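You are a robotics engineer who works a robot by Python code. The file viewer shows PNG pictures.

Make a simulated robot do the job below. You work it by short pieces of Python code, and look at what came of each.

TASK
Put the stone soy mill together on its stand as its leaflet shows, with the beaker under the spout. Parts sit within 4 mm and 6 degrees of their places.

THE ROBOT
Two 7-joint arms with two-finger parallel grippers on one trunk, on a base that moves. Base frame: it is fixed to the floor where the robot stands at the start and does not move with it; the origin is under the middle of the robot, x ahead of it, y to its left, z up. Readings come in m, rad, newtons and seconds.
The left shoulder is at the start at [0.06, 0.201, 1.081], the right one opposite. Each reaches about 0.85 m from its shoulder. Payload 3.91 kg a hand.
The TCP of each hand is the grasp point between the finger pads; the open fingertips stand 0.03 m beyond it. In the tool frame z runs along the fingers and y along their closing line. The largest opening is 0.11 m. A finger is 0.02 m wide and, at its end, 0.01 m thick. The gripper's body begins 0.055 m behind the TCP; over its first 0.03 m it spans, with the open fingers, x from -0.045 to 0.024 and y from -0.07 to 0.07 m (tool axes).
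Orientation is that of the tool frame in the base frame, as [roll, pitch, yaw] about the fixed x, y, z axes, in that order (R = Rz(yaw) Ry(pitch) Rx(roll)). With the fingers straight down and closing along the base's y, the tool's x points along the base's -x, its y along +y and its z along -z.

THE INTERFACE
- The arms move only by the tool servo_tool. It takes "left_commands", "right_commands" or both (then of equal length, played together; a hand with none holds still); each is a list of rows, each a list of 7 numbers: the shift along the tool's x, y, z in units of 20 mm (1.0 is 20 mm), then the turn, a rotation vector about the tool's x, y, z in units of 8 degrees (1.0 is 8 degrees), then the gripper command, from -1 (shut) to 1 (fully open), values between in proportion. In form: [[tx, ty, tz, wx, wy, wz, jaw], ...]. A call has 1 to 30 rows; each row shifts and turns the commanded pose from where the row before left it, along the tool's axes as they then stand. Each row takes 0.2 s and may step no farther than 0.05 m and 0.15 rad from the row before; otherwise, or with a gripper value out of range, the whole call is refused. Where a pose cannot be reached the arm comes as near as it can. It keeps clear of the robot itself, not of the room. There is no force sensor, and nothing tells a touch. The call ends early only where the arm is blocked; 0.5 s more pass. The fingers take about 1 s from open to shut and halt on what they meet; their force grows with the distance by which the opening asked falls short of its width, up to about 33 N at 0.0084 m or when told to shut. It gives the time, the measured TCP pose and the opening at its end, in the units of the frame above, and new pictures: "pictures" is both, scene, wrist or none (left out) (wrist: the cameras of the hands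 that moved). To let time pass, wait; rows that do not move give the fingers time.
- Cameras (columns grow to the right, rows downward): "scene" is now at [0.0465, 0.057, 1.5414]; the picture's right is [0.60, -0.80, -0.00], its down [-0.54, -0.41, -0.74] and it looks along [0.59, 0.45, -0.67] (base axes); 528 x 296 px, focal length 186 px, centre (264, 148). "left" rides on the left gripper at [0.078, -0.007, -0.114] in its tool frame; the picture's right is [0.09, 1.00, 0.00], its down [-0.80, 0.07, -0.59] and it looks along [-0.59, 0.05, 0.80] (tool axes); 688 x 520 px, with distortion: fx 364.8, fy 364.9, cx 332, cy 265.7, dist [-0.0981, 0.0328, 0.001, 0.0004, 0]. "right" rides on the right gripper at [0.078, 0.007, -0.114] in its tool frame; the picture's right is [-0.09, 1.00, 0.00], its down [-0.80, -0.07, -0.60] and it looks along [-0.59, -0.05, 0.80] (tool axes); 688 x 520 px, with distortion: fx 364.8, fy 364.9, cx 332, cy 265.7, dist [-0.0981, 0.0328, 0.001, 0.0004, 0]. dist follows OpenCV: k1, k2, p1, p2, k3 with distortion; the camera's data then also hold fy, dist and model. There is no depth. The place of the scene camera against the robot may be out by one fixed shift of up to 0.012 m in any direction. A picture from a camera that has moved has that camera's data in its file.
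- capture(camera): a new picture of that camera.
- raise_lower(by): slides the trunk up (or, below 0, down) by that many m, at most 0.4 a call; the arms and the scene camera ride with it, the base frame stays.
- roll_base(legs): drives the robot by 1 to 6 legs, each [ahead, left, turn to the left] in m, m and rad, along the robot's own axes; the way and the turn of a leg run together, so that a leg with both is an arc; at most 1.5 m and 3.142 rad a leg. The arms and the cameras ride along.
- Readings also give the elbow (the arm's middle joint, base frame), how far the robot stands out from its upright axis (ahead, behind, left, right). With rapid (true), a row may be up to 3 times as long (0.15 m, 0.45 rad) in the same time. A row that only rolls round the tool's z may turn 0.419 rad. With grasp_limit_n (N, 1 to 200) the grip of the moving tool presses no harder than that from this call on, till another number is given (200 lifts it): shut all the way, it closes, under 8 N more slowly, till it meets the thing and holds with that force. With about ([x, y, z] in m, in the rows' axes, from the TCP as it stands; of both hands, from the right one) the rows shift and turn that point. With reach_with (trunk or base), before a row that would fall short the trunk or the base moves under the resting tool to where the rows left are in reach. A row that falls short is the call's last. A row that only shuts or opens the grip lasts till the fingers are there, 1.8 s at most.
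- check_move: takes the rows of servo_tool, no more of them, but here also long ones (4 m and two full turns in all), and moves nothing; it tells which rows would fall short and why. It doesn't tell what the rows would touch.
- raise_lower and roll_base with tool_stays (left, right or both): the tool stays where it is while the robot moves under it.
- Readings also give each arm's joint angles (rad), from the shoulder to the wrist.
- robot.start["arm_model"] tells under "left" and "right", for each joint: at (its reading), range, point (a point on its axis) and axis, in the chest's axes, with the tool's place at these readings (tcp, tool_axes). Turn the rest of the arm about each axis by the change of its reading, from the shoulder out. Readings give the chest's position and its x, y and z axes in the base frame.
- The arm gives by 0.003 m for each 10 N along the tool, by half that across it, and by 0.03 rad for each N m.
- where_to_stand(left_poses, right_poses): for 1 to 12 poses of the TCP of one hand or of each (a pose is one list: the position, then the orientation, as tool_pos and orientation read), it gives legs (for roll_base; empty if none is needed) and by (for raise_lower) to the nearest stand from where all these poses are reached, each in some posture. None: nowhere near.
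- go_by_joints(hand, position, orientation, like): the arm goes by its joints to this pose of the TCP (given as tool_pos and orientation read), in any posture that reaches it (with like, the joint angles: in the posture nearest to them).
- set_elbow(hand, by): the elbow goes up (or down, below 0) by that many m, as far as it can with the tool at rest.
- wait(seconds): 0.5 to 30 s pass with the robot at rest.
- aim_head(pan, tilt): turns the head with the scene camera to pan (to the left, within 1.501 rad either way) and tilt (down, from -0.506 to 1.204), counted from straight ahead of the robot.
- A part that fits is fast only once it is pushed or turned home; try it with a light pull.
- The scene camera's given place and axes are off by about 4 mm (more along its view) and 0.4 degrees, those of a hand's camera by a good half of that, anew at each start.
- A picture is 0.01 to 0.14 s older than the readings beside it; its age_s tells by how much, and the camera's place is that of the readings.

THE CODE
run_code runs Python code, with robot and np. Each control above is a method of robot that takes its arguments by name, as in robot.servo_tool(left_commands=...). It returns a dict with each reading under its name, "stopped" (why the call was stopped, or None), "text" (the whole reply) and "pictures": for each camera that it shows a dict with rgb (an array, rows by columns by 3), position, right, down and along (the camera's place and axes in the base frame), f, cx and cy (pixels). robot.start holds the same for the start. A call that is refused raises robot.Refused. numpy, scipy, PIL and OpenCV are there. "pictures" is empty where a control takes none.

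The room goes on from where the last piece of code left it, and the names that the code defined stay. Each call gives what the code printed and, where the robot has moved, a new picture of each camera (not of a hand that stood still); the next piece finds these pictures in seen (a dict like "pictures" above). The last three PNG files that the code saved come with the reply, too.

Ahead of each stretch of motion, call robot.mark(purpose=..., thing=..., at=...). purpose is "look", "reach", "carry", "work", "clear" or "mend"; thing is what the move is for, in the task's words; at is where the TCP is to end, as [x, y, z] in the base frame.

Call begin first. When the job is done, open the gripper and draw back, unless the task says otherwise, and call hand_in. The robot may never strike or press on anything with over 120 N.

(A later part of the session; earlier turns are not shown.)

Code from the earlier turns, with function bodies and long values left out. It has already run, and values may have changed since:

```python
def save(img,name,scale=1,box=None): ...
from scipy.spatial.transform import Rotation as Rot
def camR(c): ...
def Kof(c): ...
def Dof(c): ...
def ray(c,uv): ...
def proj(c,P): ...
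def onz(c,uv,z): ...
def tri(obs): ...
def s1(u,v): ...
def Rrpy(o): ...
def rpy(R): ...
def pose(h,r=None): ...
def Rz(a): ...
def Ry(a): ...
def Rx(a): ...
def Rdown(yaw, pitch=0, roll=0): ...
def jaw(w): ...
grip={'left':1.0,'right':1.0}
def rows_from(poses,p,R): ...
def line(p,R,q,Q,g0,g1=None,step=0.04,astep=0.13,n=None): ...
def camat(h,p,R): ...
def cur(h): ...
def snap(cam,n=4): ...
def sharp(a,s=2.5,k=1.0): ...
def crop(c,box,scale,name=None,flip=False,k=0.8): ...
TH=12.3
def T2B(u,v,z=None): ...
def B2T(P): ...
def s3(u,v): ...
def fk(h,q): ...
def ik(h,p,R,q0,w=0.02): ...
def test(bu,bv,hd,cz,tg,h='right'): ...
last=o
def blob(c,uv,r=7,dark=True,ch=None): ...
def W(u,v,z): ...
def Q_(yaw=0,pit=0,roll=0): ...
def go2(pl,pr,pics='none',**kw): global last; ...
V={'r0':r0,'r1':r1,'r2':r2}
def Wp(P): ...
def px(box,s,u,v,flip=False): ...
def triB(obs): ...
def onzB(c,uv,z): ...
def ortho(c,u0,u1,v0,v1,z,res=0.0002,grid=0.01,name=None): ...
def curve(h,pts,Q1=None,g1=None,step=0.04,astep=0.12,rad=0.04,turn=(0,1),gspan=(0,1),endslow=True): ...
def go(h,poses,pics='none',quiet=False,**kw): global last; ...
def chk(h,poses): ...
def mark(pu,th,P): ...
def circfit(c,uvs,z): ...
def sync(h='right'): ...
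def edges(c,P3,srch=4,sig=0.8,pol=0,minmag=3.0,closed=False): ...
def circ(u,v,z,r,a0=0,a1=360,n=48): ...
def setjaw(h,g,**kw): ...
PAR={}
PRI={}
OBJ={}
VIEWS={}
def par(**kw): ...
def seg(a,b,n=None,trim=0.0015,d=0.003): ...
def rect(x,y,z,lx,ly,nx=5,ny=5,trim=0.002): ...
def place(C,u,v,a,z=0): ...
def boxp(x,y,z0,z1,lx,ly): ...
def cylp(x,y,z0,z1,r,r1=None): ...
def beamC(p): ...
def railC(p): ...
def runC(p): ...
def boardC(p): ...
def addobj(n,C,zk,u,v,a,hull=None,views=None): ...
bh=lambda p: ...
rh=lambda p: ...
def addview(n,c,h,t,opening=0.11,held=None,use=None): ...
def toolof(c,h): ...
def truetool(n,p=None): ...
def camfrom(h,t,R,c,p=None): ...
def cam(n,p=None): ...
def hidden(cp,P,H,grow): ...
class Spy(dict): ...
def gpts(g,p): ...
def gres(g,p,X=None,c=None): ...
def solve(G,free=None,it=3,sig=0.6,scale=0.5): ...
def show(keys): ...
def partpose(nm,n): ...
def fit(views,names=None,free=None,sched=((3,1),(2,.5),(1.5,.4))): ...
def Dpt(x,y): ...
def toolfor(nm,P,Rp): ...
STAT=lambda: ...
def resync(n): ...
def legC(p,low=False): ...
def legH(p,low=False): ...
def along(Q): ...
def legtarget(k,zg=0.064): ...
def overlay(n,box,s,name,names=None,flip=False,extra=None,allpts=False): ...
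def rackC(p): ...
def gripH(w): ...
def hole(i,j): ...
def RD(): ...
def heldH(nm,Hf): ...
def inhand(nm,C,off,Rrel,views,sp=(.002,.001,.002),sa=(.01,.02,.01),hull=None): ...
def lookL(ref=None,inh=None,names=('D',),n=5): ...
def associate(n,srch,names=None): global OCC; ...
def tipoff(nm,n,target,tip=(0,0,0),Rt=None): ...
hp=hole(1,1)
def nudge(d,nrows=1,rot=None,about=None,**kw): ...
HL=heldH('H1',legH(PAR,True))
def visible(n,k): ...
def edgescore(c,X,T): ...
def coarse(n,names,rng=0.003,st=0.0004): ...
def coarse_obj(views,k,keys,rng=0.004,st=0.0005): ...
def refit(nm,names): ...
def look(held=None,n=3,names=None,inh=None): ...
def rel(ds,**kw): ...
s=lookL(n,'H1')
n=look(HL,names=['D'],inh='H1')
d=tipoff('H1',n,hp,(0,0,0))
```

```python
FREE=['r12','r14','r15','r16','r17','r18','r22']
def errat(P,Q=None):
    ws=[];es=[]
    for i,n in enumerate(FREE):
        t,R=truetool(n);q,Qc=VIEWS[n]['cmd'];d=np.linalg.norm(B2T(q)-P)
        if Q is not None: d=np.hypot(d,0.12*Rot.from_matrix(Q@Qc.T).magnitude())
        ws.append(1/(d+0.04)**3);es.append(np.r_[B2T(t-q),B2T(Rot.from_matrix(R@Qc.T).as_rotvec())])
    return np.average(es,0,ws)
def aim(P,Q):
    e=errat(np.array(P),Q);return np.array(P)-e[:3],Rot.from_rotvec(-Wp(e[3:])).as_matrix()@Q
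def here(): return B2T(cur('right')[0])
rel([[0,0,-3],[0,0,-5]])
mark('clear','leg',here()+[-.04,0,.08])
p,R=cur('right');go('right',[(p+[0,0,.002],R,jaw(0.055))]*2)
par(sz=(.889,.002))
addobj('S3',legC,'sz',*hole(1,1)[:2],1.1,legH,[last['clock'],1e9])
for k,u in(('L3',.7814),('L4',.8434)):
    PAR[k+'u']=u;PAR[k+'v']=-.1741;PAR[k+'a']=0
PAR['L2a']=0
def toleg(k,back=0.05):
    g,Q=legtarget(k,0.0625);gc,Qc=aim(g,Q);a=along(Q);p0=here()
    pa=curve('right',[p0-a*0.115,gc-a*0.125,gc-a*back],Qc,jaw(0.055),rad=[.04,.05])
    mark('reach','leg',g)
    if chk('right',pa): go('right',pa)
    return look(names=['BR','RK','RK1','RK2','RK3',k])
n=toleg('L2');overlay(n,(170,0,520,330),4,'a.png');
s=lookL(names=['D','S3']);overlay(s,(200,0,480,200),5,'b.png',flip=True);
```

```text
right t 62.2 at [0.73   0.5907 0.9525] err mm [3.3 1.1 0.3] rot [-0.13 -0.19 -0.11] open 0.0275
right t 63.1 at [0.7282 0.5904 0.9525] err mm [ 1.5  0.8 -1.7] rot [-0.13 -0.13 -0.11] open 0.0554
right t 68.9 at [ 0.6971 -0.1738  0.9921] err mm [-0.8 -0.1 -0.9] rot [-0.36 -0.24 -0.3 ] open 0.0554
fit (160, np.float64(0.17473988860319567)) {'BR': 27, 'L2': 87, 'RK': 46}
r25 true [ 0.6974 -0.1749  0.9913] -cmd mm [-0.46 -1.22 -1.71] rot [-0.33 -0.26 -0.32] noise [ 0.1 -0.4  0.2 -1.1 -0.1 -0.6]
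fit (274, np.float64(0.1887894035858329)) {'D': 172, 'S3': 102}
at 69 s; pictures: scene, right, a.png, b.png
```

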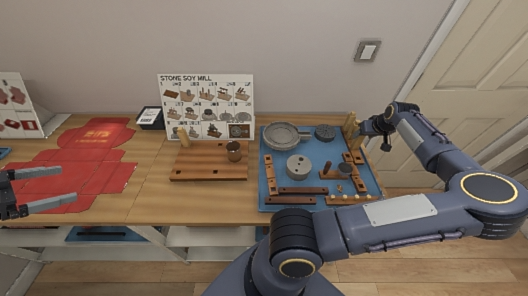

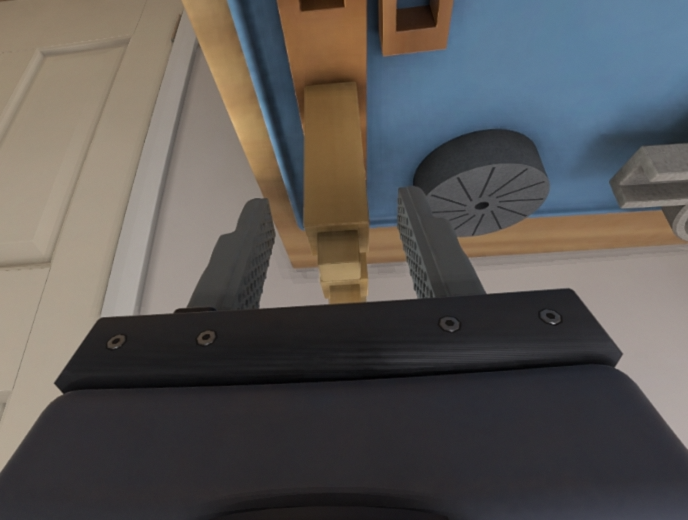

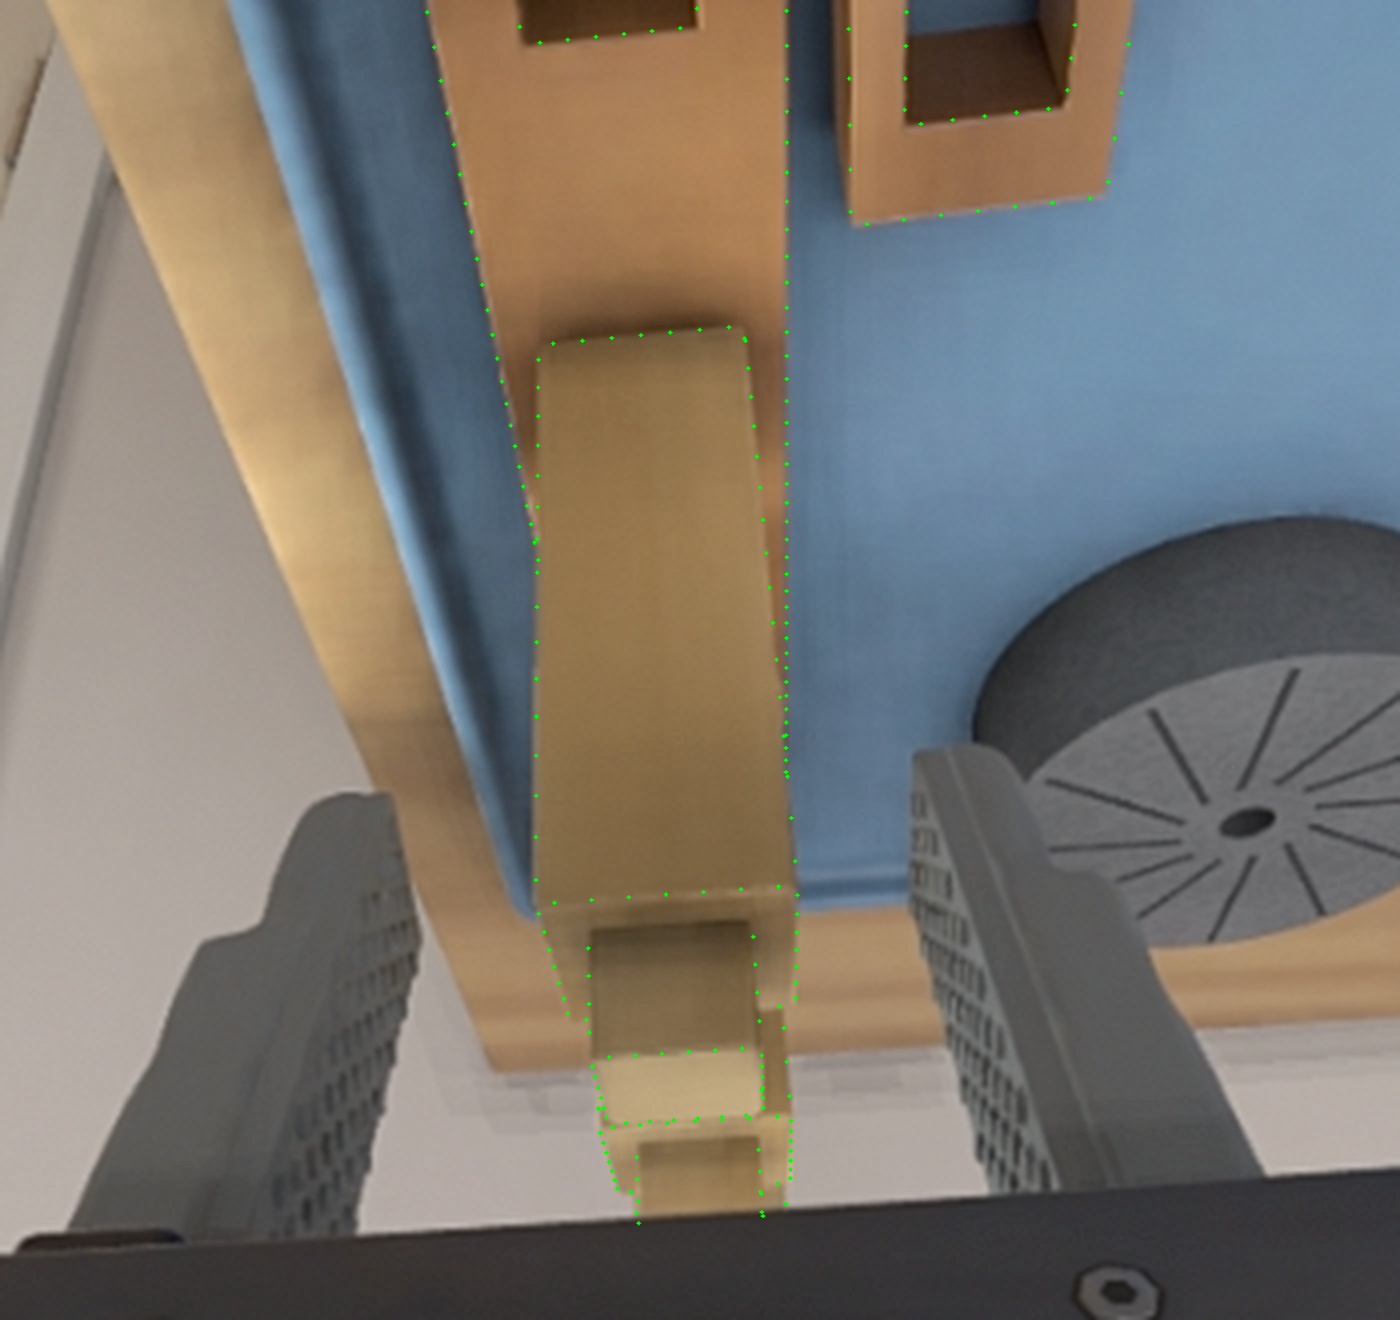

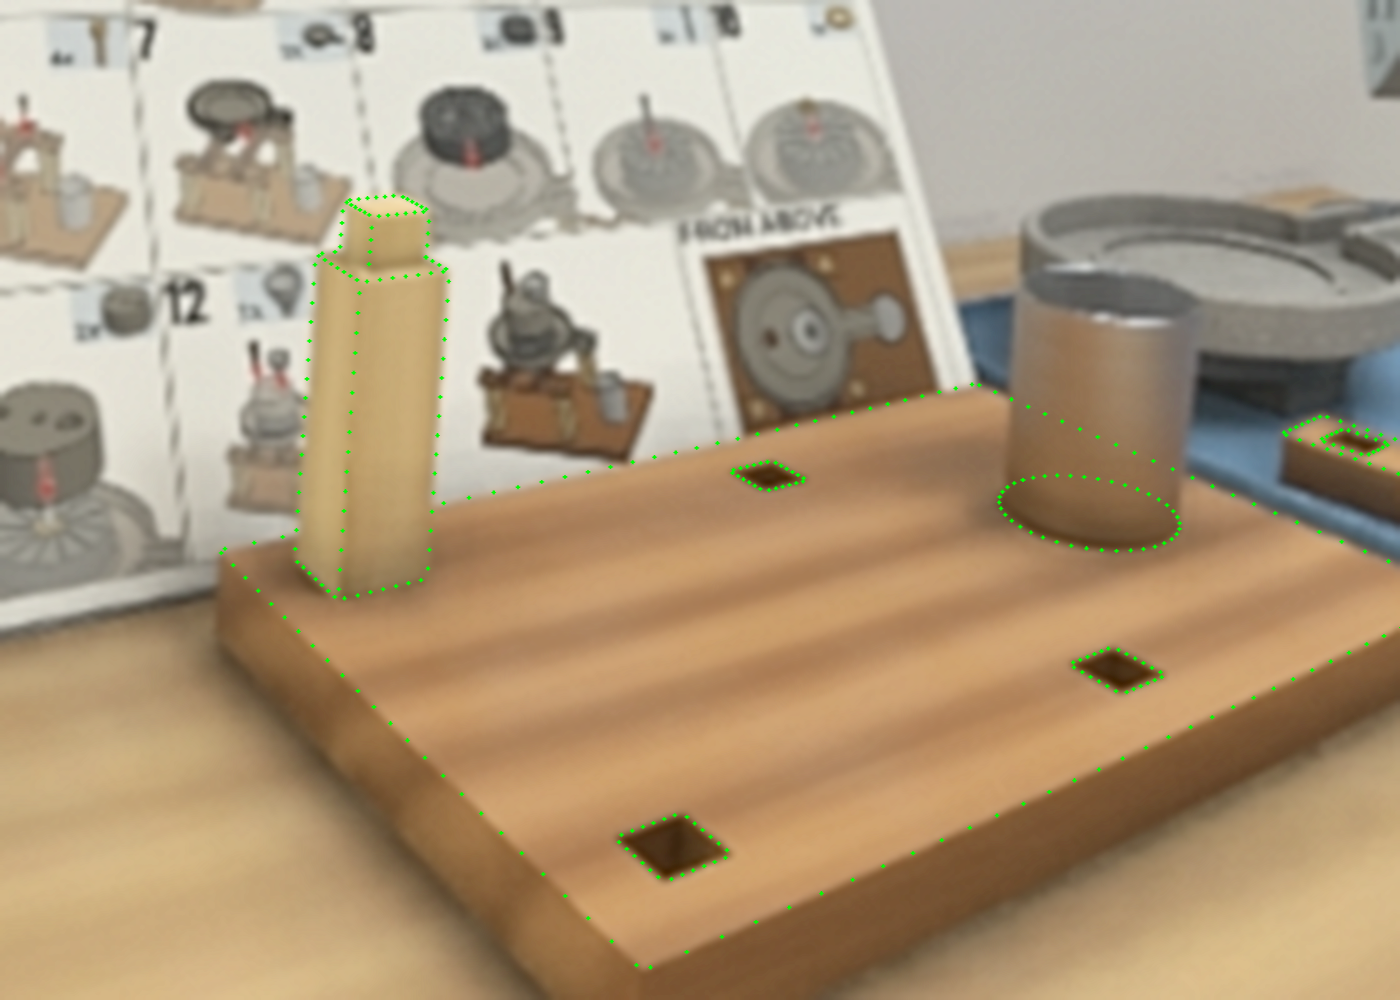

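```python
FREE.append('r25')
def takeleg(k,H,hp,zc=1.065):
    g,Q=legtarget(k,0.0625);gc,Qc=aim(g,Q)
    pa=curve('right',[gc],Qc,step=0.025);go('right',pa+[(pa[-1][0],Qc,-1)])
    n=look(names=['BR','RK','RK1','RK2','RK3']);OBJ[k]['t'][1]=VIEWS[n]['t']-0.01;OBJ['RK'+k[1]]['t'][0]=last['clock']+0.5
    if not .025<last['right_opening']<.03: raise Exception('grip width')
    t,R=truetool(n);off=R.T@(Wp([PAR[k+'u'],PAR[k+'v'],PAR['lz']])-t);off[1]=.0004
    Rr=R.T@Rz(TH);Rr=Rot.align_vectors([[0,1,0],Rr[:,2]],[[0,1,0],[0,0,1]],weights=[1e3,1])[0].as_matrix()
    inhand(H,lambda p:legC(p,True),off,Rr,[],hull=lambda p:legH(p,True),sp=(.0007,.0005,.0007),sa=(.004,.01,.004));print(off)
    t,R=aim(*toolfor(H,hp+[0,0,.016+.005],RD()));p0=here()
    pa=curve('right',[[p0[0],p0[1],zc],[t[0],t[1],zc],t],R,rad=[.06,.06],turn=(.15,.8))
    mark('carry','leg',t-[0,0,.021])
    if chk('right',pa): go('right',pa)
    return hoverleg(H,hp)
def hoverleg(H,hp,first=True):
    st=['D']+[k for k in('S1','S2','S3','S4') if k in OBJ]
    n=look(heldH(H,legH(PAR,True)),names=['D'],inh=H)
    if first:
        FREE.append(n);fit([n],[H],lambda k:k.startswith(H),((2.5,1),(1.5,.4)))
        s=lookL(n,H);fit([n,s],['D',H],lambda k:k.startswith(H) or k.startswith(n+'_') or k.startswith(s+'_'),((1.5,.4),));show([k for k in PAR if k.startswith(H)])
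    d=tipoff(H,n,hp,(0,0,-.016));overlay(n,(270,40,400,150),8,'b.png');return n,d
hp=hole(1,-1)
n,d=takeleg('L2','H2',hp)
```

```text
right t 71.0 at [ 0.719  -0.1749  0.9482] err mm [-1.6 -1.8 -1.9] rot [-0.33 -0.02 -0.33] open 0.0276
fit (72, np.float64(0.162358087837302)) {'BR': 28, 'RK': 44}
r26 true [ 0.7196 -0.1743  0.949 ] -cmd mm [-1.05 -1.15 -1.05] rot [-0.4  -0.07 -0.38] noise [-0.7 -0.3 -0.5 -0.4  0.1  0.2]
[0.0292 0.0004 0.0546]
right t 75.8 at [0.7336 0.4386 0.9714] err mm [ 0.6 -1.2 -1.4] rot [-0.11 -0.26  0.29] open 0.0276
fit (31, np.float64(0.13404731381878976)) {'D': 31}
r27 true [0.7331 0.4391 0.9714] -cmd mm [ 0.1  -0.71 -1.38] rot [-0.1  -0.4   0.25] noise [ 0.3  0.  -0.1  0.3  0.3 -0.4]
fit (58, np.float64(0.1616536977320836)) {'H2': 58}
fit (161, np.float64(0.12975943542510598)) {'D': 161}
fit (321, np.float64(0.16069353942206854)) {'D': 195, 'H2': 126}
H2p0=28.75±0.10  H2r0=-1.51±1.99  H2p1=0.57±0.07  H2r1=0.78±4.73  H2p2=54.45±0.38  H2r2=0.21±3.44
tip off mm [-1.01 -0.87  5.52] rot deg [0.06 0.05 0.57]
at 76 s; pictures: scene, right, b.png
```

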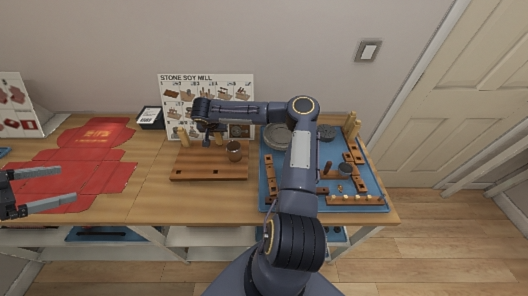

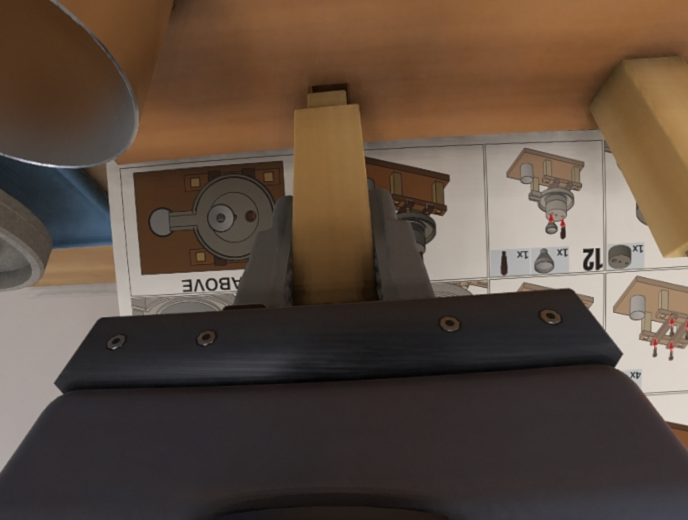

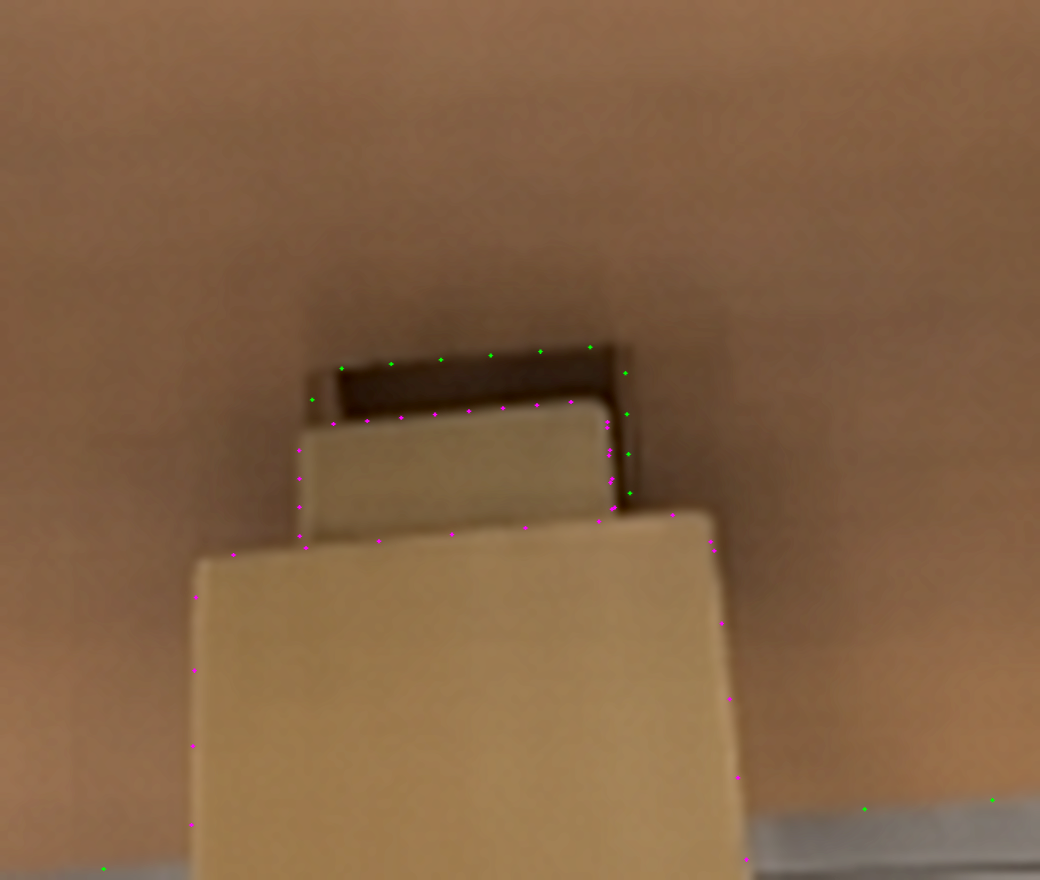

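```python
def enter(d,depth=3.5,yaw=0.):
    p,R=cur('right');Q=Rz(yaw)@R;c=-np.array([d[0],d[1],0.])
    zs=[-(d[2]-2.5)*.6,-(d[2]-1.8),-(d[2]-.5),-(d[2]+1.2),-(d[2]+depth)]
    return go('right',[(p+Wp((c+[0,0,z])/1000),Q,grip['right']) for z in zs])
enter([-1.0,-1.1,5.5],yaw=-.5)
n,d=hoverleg('H2',hp,False)
```

```text
right t 77.1 at [0.733  0.4412 0.9626] err mm [-0.9  0.3 -1.2] rot [-0.32 -0.09 -0.35] open 0.0275
fit (25, np.float64(0.14532916995941092)) {'D': 25}
r28 true [0.7343 0.4418 0.9618] -cmd mm [ 0.32  0.87 -2.  ] rot [-0.31 -0.21 -0.31] noise [-0.3 -0.  -0.3  0.8  0.3 -0.8]
tip off mm [-0.26  1.16 -3.84] rot deg [-0.15  0.26 -0.49]
at 77 s; pictures: scene, right, b.png
```

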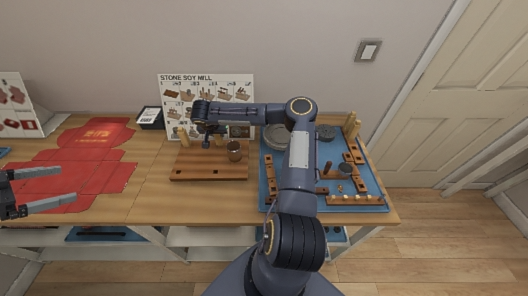

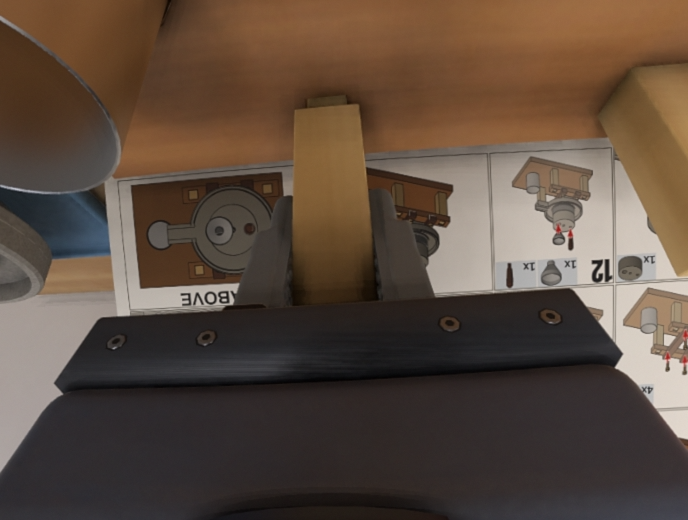

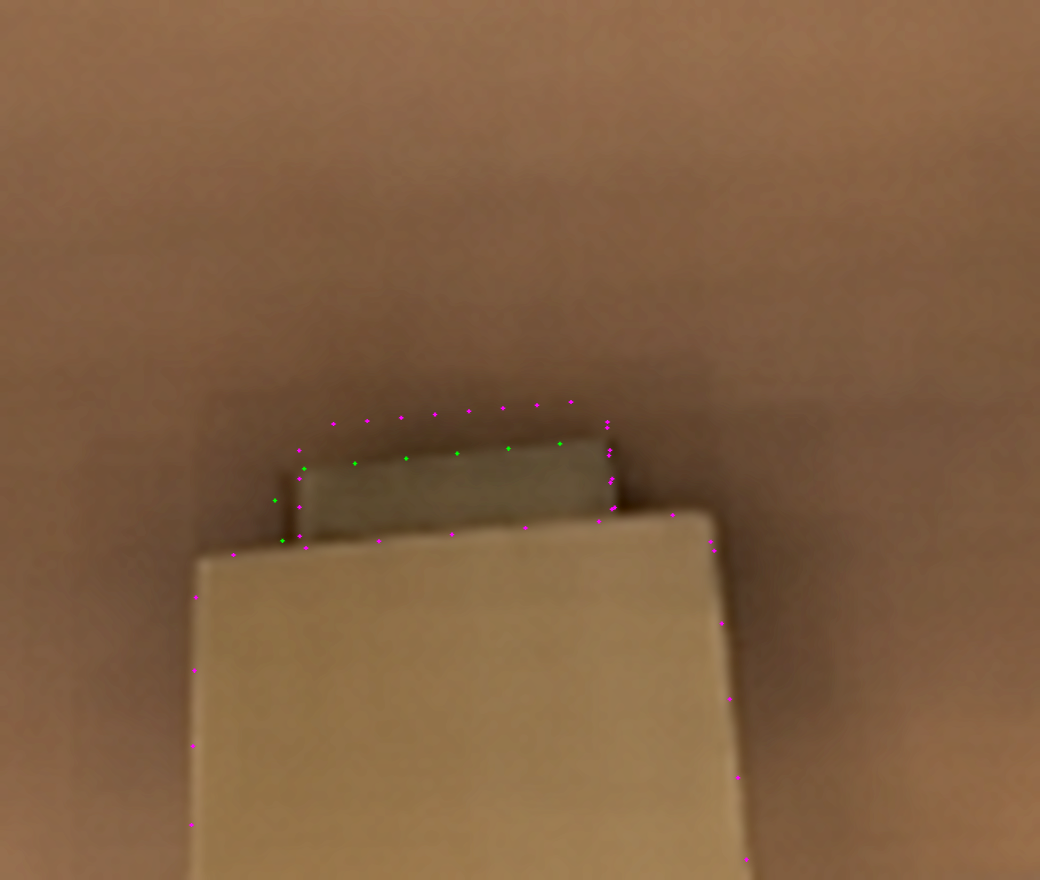

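```python
mark('work','leg',here()-[0,0,.012])
rel([[0,-.5,-5],[0,-.5,-10],[0,-.5,-14],[0,-.5,-18],[0,-.5,-18]])
HL=heldH('H2',legH(PAR,True))
n=look(HL,names=['D','S3'],inh='H2');d1=tipoff('H2',n,hp)
rel([[0,0,5],[0,0,9.5],[0,0,9.5]])
n=look(HL,names=['D','S3'],inh='H2');d2=tipoff('H2',n,hp)
```

```text
right t 78.2 at [0.7332 0.4397 0.9505] err mm [-0.8 -0.7  4.7] rot [-0.16 -0.61 -0.16] open 0.0275
fit (41, np.float64(0.12658633467013639)) {'D': 19, 'S3': 22}
r29 true [0.734  0.4403 0.9505] -cmd mm [ 0.09 -0.12  4.69] rot [-0.18 -0.58 -0.35] noise [ 0.  -1.  -0.7  1.   0.7 -1.4]
tip off mm [-0.02 -0.15  0.85] rot deg [-0.02 -0.12 -0.53]
right t 79.0 at [0.7338 0.4398 0.9519] err mm [-0.1 -0.6 -3.4] rot [-0.05 -0.26 -0.16] open 0.0275
fit (45, np.float64(0.12211548972720751)) {'D': 21, 'S3': 24}
r30 true [0.7337 0.4395 0.9526] -cmd mm [-0.21 -0.88 -2.71] rot [-0.12 -0.24 -0.31] noise [ 0.3 -1.  -0.7  1.   1.  -1.8]
tip off mm [-0.68 -0.85  2.95] rot deg [ 0.04  0.22 -0.49]
at 79 s; pictures: scene, right
```

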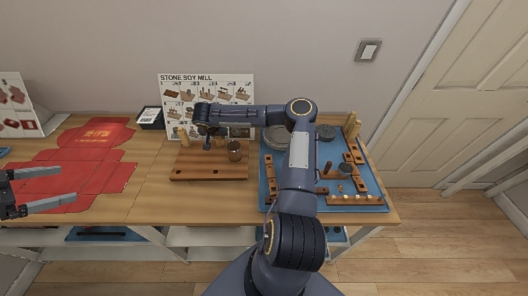

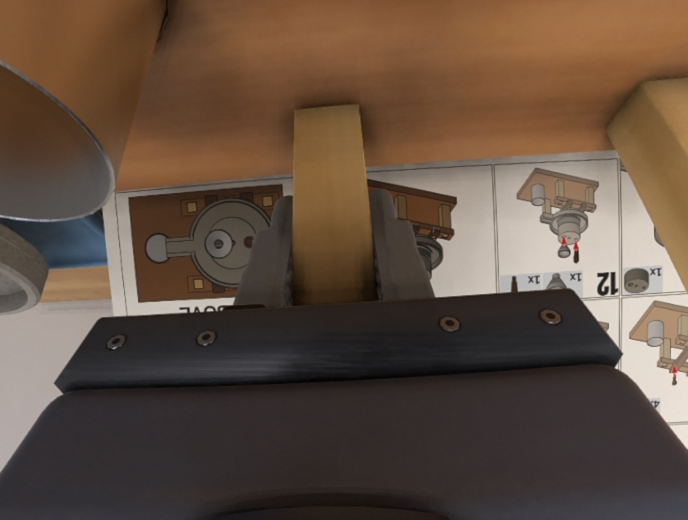

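```python
def release(nm,hp,w=0.055):
    mark('clear','leg',here()+[-.04,0,.08])
    p,R=cur('right');go('right',[(p+[0,0,.001],R,jaw(w))]*2)
    addobj(nm,legC,'sz',*hp[:2],1.1,legH,[last['clock'],1e9])
    for c in 'uv': PRI[nm+c]=(PAR[nm+c],.0004)
    PRI[nm+'a']=(PAR[nm+'a'],.015)
for c in 'uv': PRI['S3'+c]=(PAR['S3'+c],.0004)
rel([[.2,.3,-3],[.2,.3,-5]])
release('S4',hp)
n=toleg('L3');overlay(n,(170,0,520,330),3,'a.png');
```

```text
right t 79.5 at [0.7337 0.4411 0.9502] err mm [-0.4  0.4 -0.1] rot [-0.11 -0.38 -0.19] open 0.0275
right t 80.6 at [0.7344 0.441  0.9485] err mm [ 0.2  0.3 -2.8] rot [-0.05 -0.49 -0.16] open 0.0552
right t 85.3 at [ 0.7589 -0.1732  0.9944] err mm [-0.2  0.3  0.1] rot [-0.02  0.09  0.23] open 0.0552
fit (133, np.float64(0.17054837869469)) {'L3': 87, 'RK': 46}
r31 true [ 0.7604 -0.1737  0.9941] -cmd mm [ 1.37 -0.19 -0.19] rot [-0.01  0.07  0.12] noise [ 0.5 -0.2  0.4  1.4 -0.5  0.1]
at 85 s; pictures: scene, right, a.png
```

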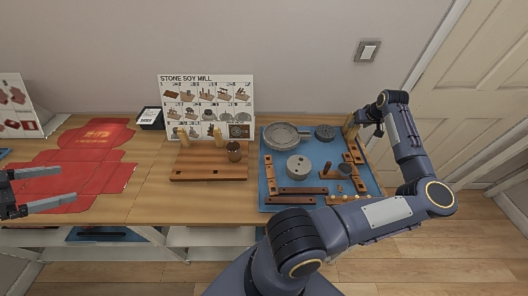

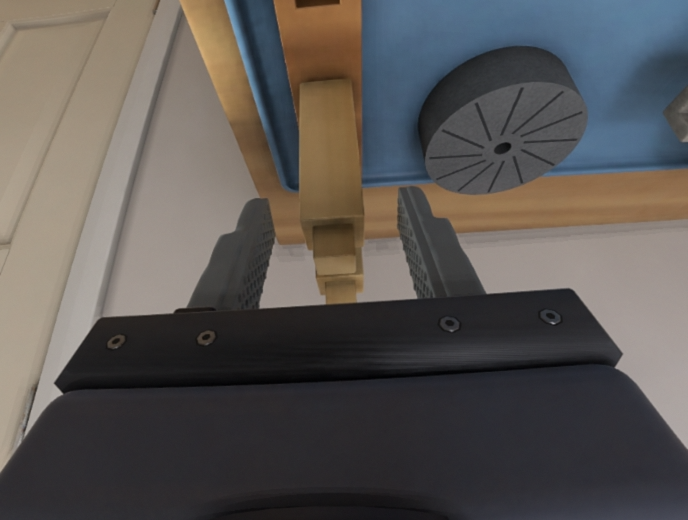

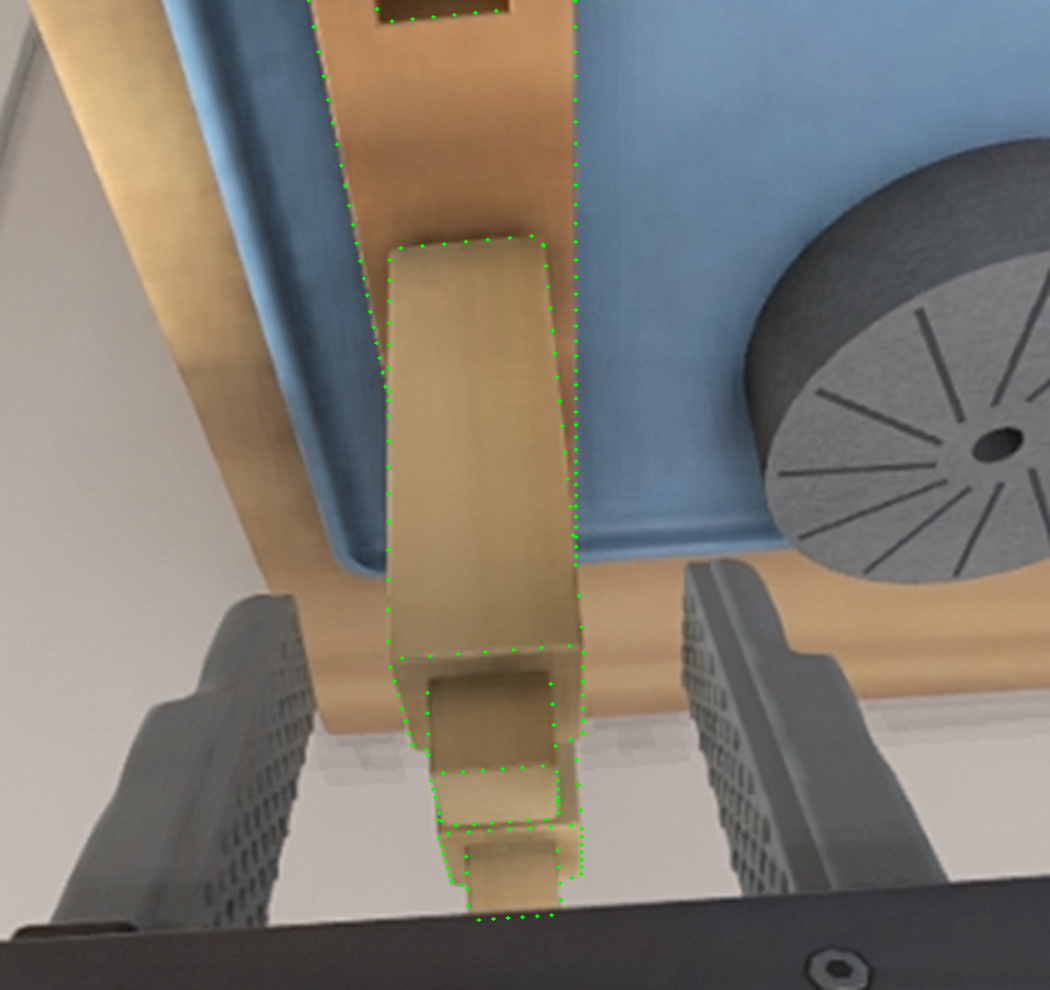

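```python
FREE+=['r26','r28','r31']
P,r=triB([(cam('r31'),blob(V['r31'],(502,148),11)),(cam('r14'),blob(V['r14'],(464,231),9)),(cam('r25'),blob(V['r25'],(482,205),10))]);print(P,r)
print(np.linalg.norm(onzB(cam('r31'),np.array([(586,112),(425,160),(530,81),(478,193)]),P[2])-P,axis=1))
par(eR=(.045,.003),e0=(.0045,.001),ez=(float(P[2]),.003),eb=(.87,.0005))
addobj('BD',lambda p:[circ(0,0,0,p['eR'],n=60),circ(0,0,0,p['e0'],n=14),circ(0,0,p['eb']-p['ez'],p['eR'],100,260,24)],'ez',P[0],P[1],0,lambda p:[cylp(0,0,-.03,0,p['eR'])])
fit(['r4','r5','r11','r12','r14','r25','r26','r31'],['BD'],lambda k:k in('eR','e0','ez','BDu','BDv','eb'),((4,1.5),(2,.5),(1.5,.4)));show(['eR','e0','ez','eb','BDu','BDv'])
overlay('r31',(400,20,620,220),5,'a.png');
```

```text
[ 0.8186 -0.0642  0.8982] [array([0.1, 0. ]), array([ 0., -0.]), array([-0.1,  0. ])]
[0.0489 0.0498 0.0502 0.0483]
fit (158, np.float64(0.48906056184584745)) {'BD': 158}
eR=48.68±0.20  e0=5.14±0.11  ez=898.94±0.30  eb=870.37±0.46  BDu=818.22±0.49  BDv=-64.50±0.26
at 85 s; pictures: a.png
```

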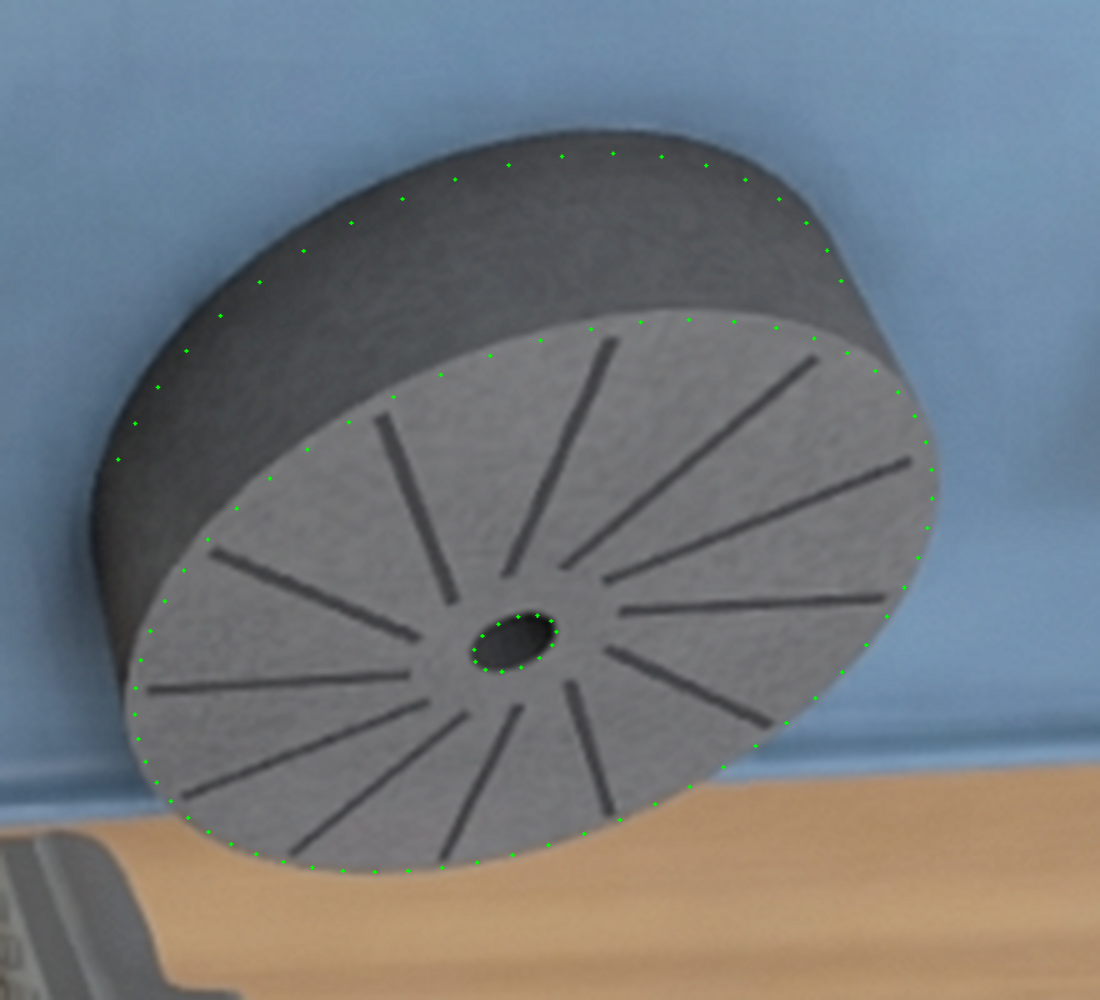

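```python
par(eR=(.05,.001),ez=(.900,.002),e0=(.0052,.0005));PAR['BDu']=.817;PAR['eb']=.87
fit(['r4','r5','r11','r12','r14','r25','r26','r31'],['BD'],lambda k:k in('eR','e0','ez','BDu','BDv','eb'),((4,1.5),(2,.5)))
fit(['r4','r5','r11','r12','r14','r25','r26','r31'],['BD','RK','BR','L2','L3','UN','RK1','RK2'],lambda k:k in('eR','e0','ez','BDu','BDv','eb','L2u','L2v','L3u','L3v','L3a','L2a') or k[:3] in('r25','r26','r31'),((2,.5),(1.5,.4)));show(['eR','e0','ez','eb','BDu','BDv','L3u','L3v','L3a'])
overlay('r31',(400,20,620,220),4,'a.png');
def takeleg(k,H,hp,zc=1.065):
    g,Q=legtarget(k,0.0625);gc,Qc=aim(g,Q)
    pa=curve('right',[gc],Qc,step=0.025);go('right',pa+[(pa[-1][0],Qc,-1)])
    n=look(names=['BR','RK','RK1','RK2','RK3','BD']);OBJ[k]['t'][1]=VIEWS[n]['t']-0.01;OBJ['RK'+k[1]]['t'][0]=last['clock']+0.5;FREE.append(n)
    if not .025<last['right_opening']<.03: raise Exception('grip width')
    t,R=truetool(n);off=R.T@(Wp([PAR[k+'u'],PAR[k+'v'],PAR['lz']])-t);off[1]=.0005
    Rr=R.T@Rz(TH);Rr=Rot.align_vectors([[0,1,0],Rr[:,2]],[[0,1,0],[0,0,1]],weights=[1e3,1])[0].as_matrix()
    inhand(H,lambda p:legC(p,True),off,Rr,[],hull=lambda p:legH(p,True),sp=(.0007,.0005,.0007),sa=(.004,.01,.004));print(off)
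    t,R=aim(*toolfor(H,hp+[0,0,.016+.005],RD()));p0=here()
    pa=curve('right',[[p0[0],p0[1],zc],[t[0],t[1],zc],t],R,rad=[.06,.06],turn=(.15,.8))
    mark('carry','leg',t-[0,0,.021])
    if not chk('right',pa): raise Exception('reach')
    go('right',pa)
    return hoverleg(H,hp)
hp=hole(-1,1)
n,d=takeleg('L3','H3',hp)
```

```text
fit (448, np.float64(0.1632402649900362)) {'BD': 448}
fit (1625, np.float64(0.1369842241557777)) {'BD': 449, 'BR': 418, 'L2': 210, 'L3': 144, 'RK': 339, 'UN': 65}
eR=49.87±0.07  e0=5.23±0.08  ez=898.25±0.13  eb=866.87±0.15  BDu=818.39±0.20  BDv=-64.18±0.08  L3u=781.42±0.11  L3v=-173.96±0.08  L3a=0.09±0.30
right t 87.6 at [ 0.7817 -0.1732  0.9498] err mm [ 0.2  0.2 -0.3] rot [0.05 0.01 0.09] open 0.0277
fit (134, np.float64(0.12331367817864383)) {'BD': 92, 'RK': 42}
r32 true [ 0.782  -0.1734  0.9492] -cmd mm [ 0.39  0.01 -0.9 ] rot [-0.04  0.01 -0.05] noise [-0.2 -0.3  1.1 -0.2  0.2  2. ]
[0.0296 0.0005 0.0546]
right t 94.5 at [0.5828 0.5864 0.9695] err mm [ 1.9 -0.4 -3.5] rot [-0.24 -0.    0.1 ] open 0.0277
fit (69, np.float64(0.1294101409993389)) {'D': 69}
r33 true [0.582  0.5866 0.9703] -cmd mm [ 1.02 -0.13 -2.74] rot [-0.31 -0.01  0.13] noise [-0.3 -0.9  0.1 -0.5  0.4 -0.5]
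fit (55, np.float64(0.1335675313803906)) {'H3': 55}
fit (81, np.float64(0.06735400910963416)) {'D': 81}
fit (275, np.float64(0.12103902381534339)) {'D': 151, 'H3': 124}
H3p0=30.28±0.09  H3r0=1.57±1.97  H3p1=0.24±0.07  H3r1=-2.72±4.36  H3p2=54.19±0.33  H3r2=-2.15±3.32
tip off mm [-1.64 -1.32  4.1 ] rot deg [-0.38  0.25  0.43]
at 95 s; pictures: scene, right, a.png, b.png
```

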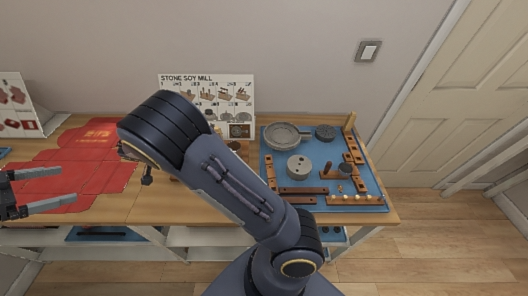

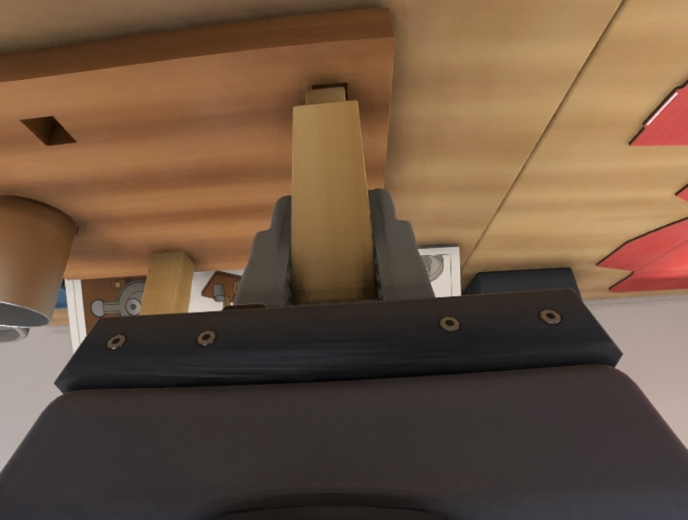

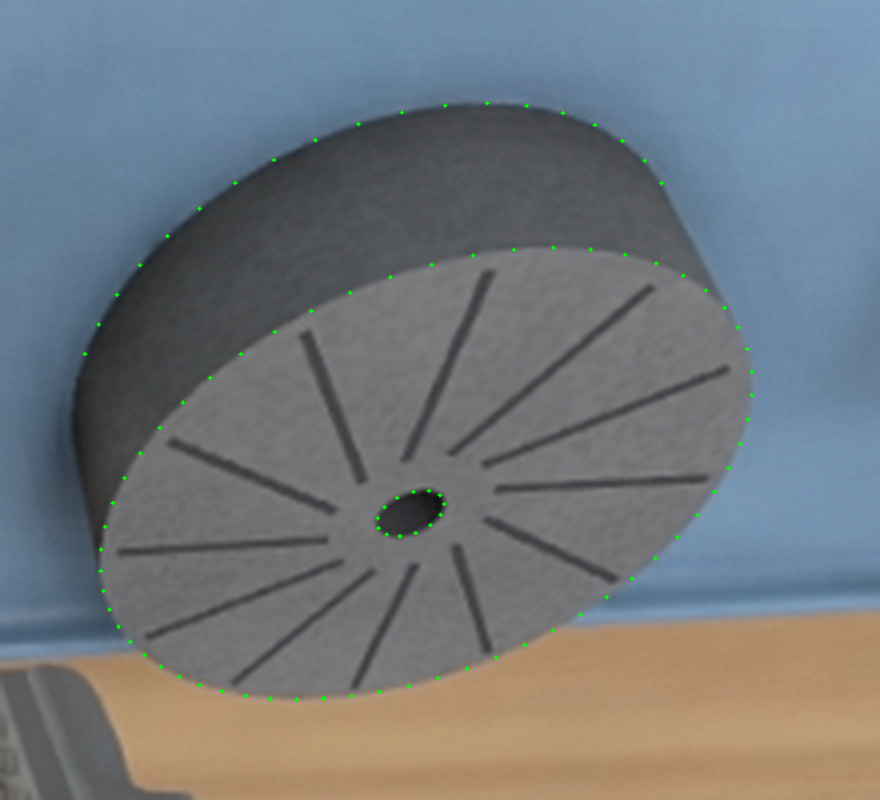

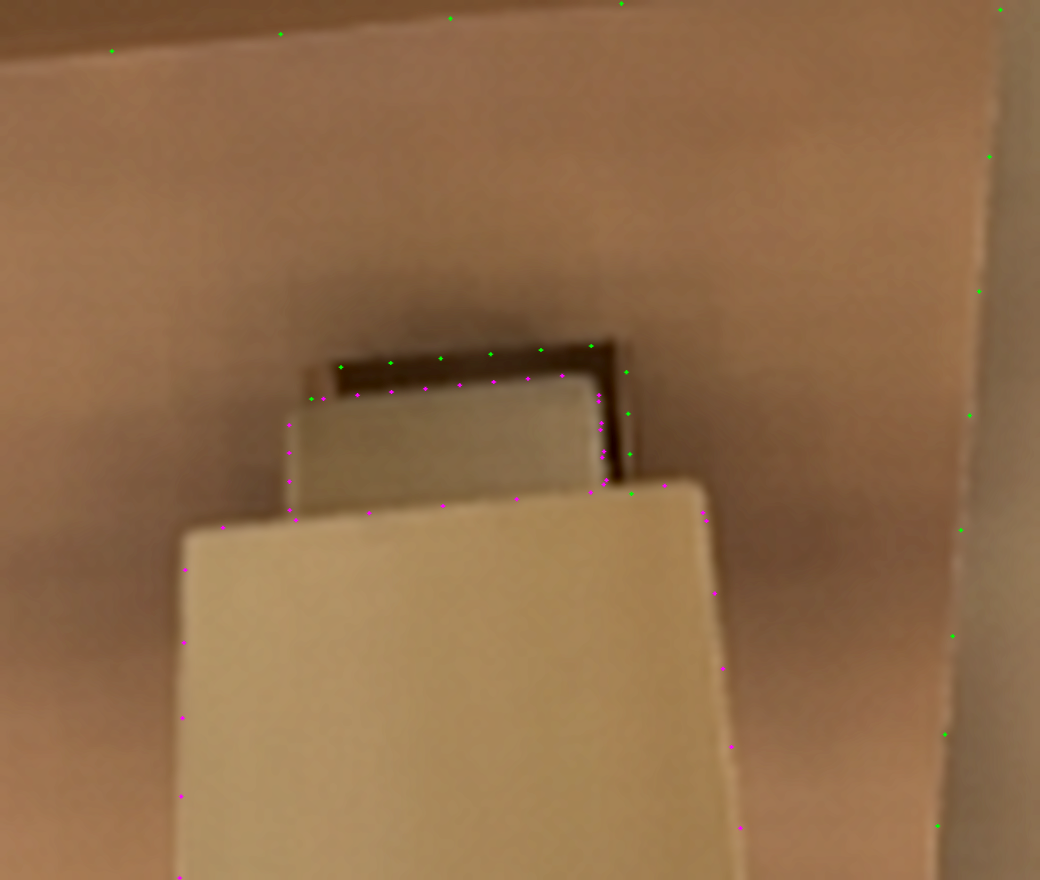

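```python
def legin(H,hp,d,nm,gain=0.85):
    enter([d[0]*gain,d[1]*gain,d[2]])
    n,d=hoverleg(H,hp,False)
    if d[2]>-1.5: print('not in');return False
    mark('work','leg',here()-[0,0,.012]);c=-np.array([d[0],d[1],0])*.5;z=-(15.2+d[2])
    rel([c+[0,0,z*.4],c+[0,0,z*.8],c+[0,0,z-1.5],c+[0,0,z-4]])
    n=look(heldH(H,legH(PAR,True)),names=['D'],inh=H);d=tipoff(H,n,hp)
    return d[2]<1.6
ok=legin('H3',hp,d,'S1');print(ok)
```

```text
right t 95.8 at [0.583  0.5895 0.9623] err mm [ 0.6  1.6 -3.1] rot [-0.23 -0.12  0.1 ] open 0.0277
fit (63, np.float64(0.10166761886720946)) {'D': 63}
r34 true [0.5828 0.5882 0.9622] -cmd mm [ 0.44  0.33 -3.2 ] rot [-0.29 -0.19  0.13] noise [-0.2  0.5 -0.7  2.   1.3 -0.2]
tip off mm [-0.63  0.24 -3.91] rot deg [-0.33  0.06  0.45]
right t 96.8 at [0.5828 0.5876 0.9512] err mm [ 0.1 -0.1  1.1] rot [-0.01 -0.34  0.15] open 0.0277
fit (63, np.float64(0.12994676720137277)) {'D': 63}
r35 true [0.5826 0.5882 0.9513] -cmd mm [-0.04  0.41  1.15] rot [-0.09 -0.31  0.08] noise [ 0.5 -0.8  0.3 -0.  -0.3 -0.7]
tip off mm [-0.65  0.49  1.15] rot deg [-0.13 -0.06  0.4 ]
True
at 97 s; pictures: scene, right, b.png
```

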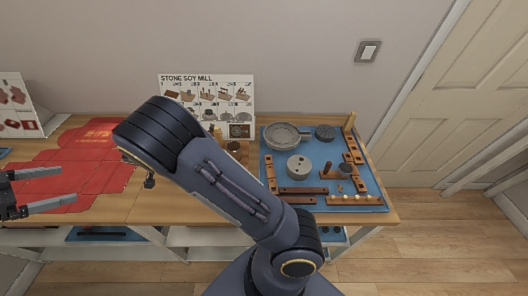

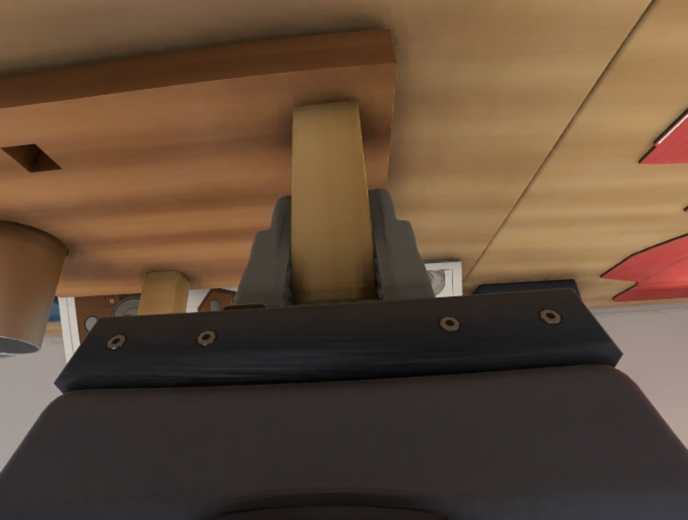

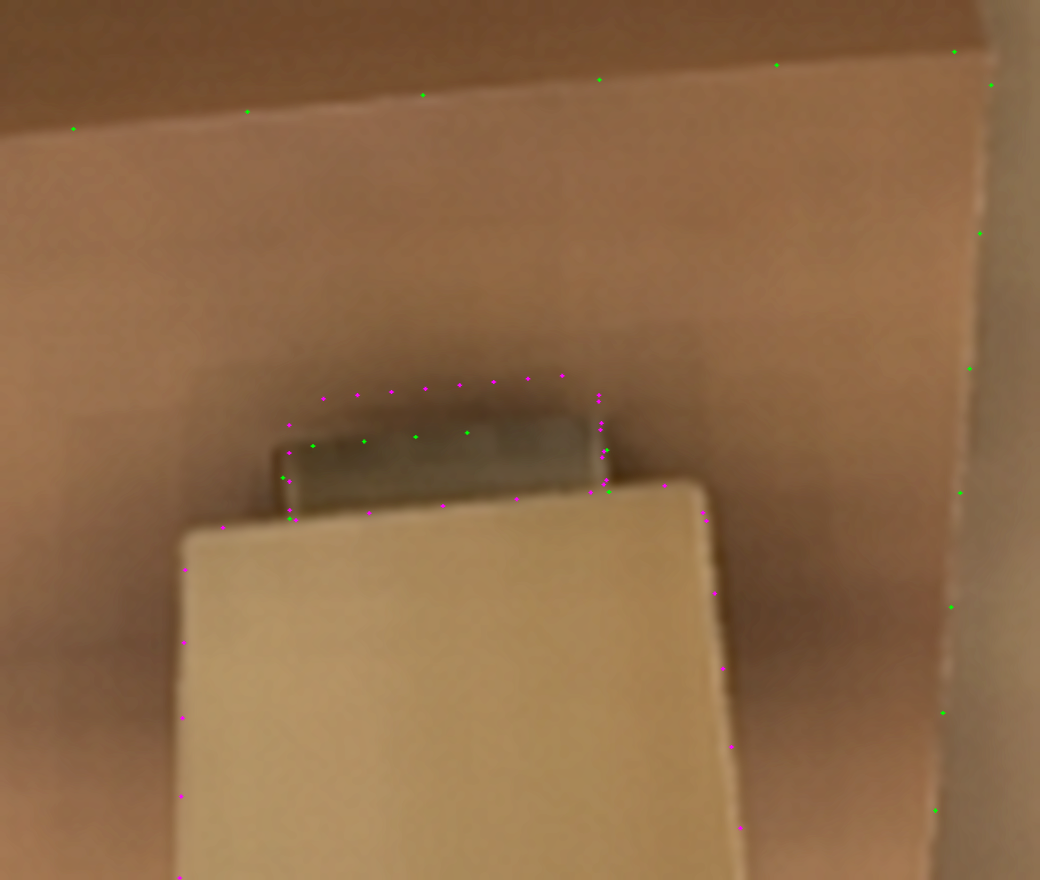

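```python
FREE+=['r34']
release('S1',hp)
def toleg(k,back=0.05):
    g,Q=legtarget(k,0.0625);gc,Qc=aim(g,Q);a=along(Q);p0=here()
    pa=curve('right',[p0-a*0.115,gc-a*0.125,gc-a*back],Qc,jaw(0.055),rad=[.04,.05])
    mark('reach','leg',g)
    if not chk('right',pa): raise Exception('reach')
    go('right',pa)
    return look(names=['BD','RK','RK1','RK2','RK3',k])
n=toleg('L4');overlay(n,(170,0,620,330),3,'a.png');
s=lookL(names=['D']);overlay(s,(200,0,480,200),4,'b.png',flip=True);
```

```text
right t 97.8 at [0.5829 0.5859 0.9475] err mm [ 0.2 -1.9 -3.6] rot [-0.13 -0.23  0.09] open 0.0556
right t 104.0 at [ 0.8197 -0.1752  0.995 ] err mm [-0.1 -1.4  0.5] rot [-0.07 -0.32  0.01] open 0.0556
fit (180, np.float64(0.12798207456447167)) {'BD': 57, 'L4': 83, 'RK': 40}
r36 true [ 0.8204 -0.1757  0.994 ] -cmd mm [ 0.57 -1.8  -0.48] rot [-0.12 -0.21  0.  ] noise [ 0.2 -1.6 -0.6  0.3 -0.  -0.1]
fit (114, np.float64(0.10372343155678186)) {'D': 114}
at 104 s; pictures: scene, right, a.png, b.png
```

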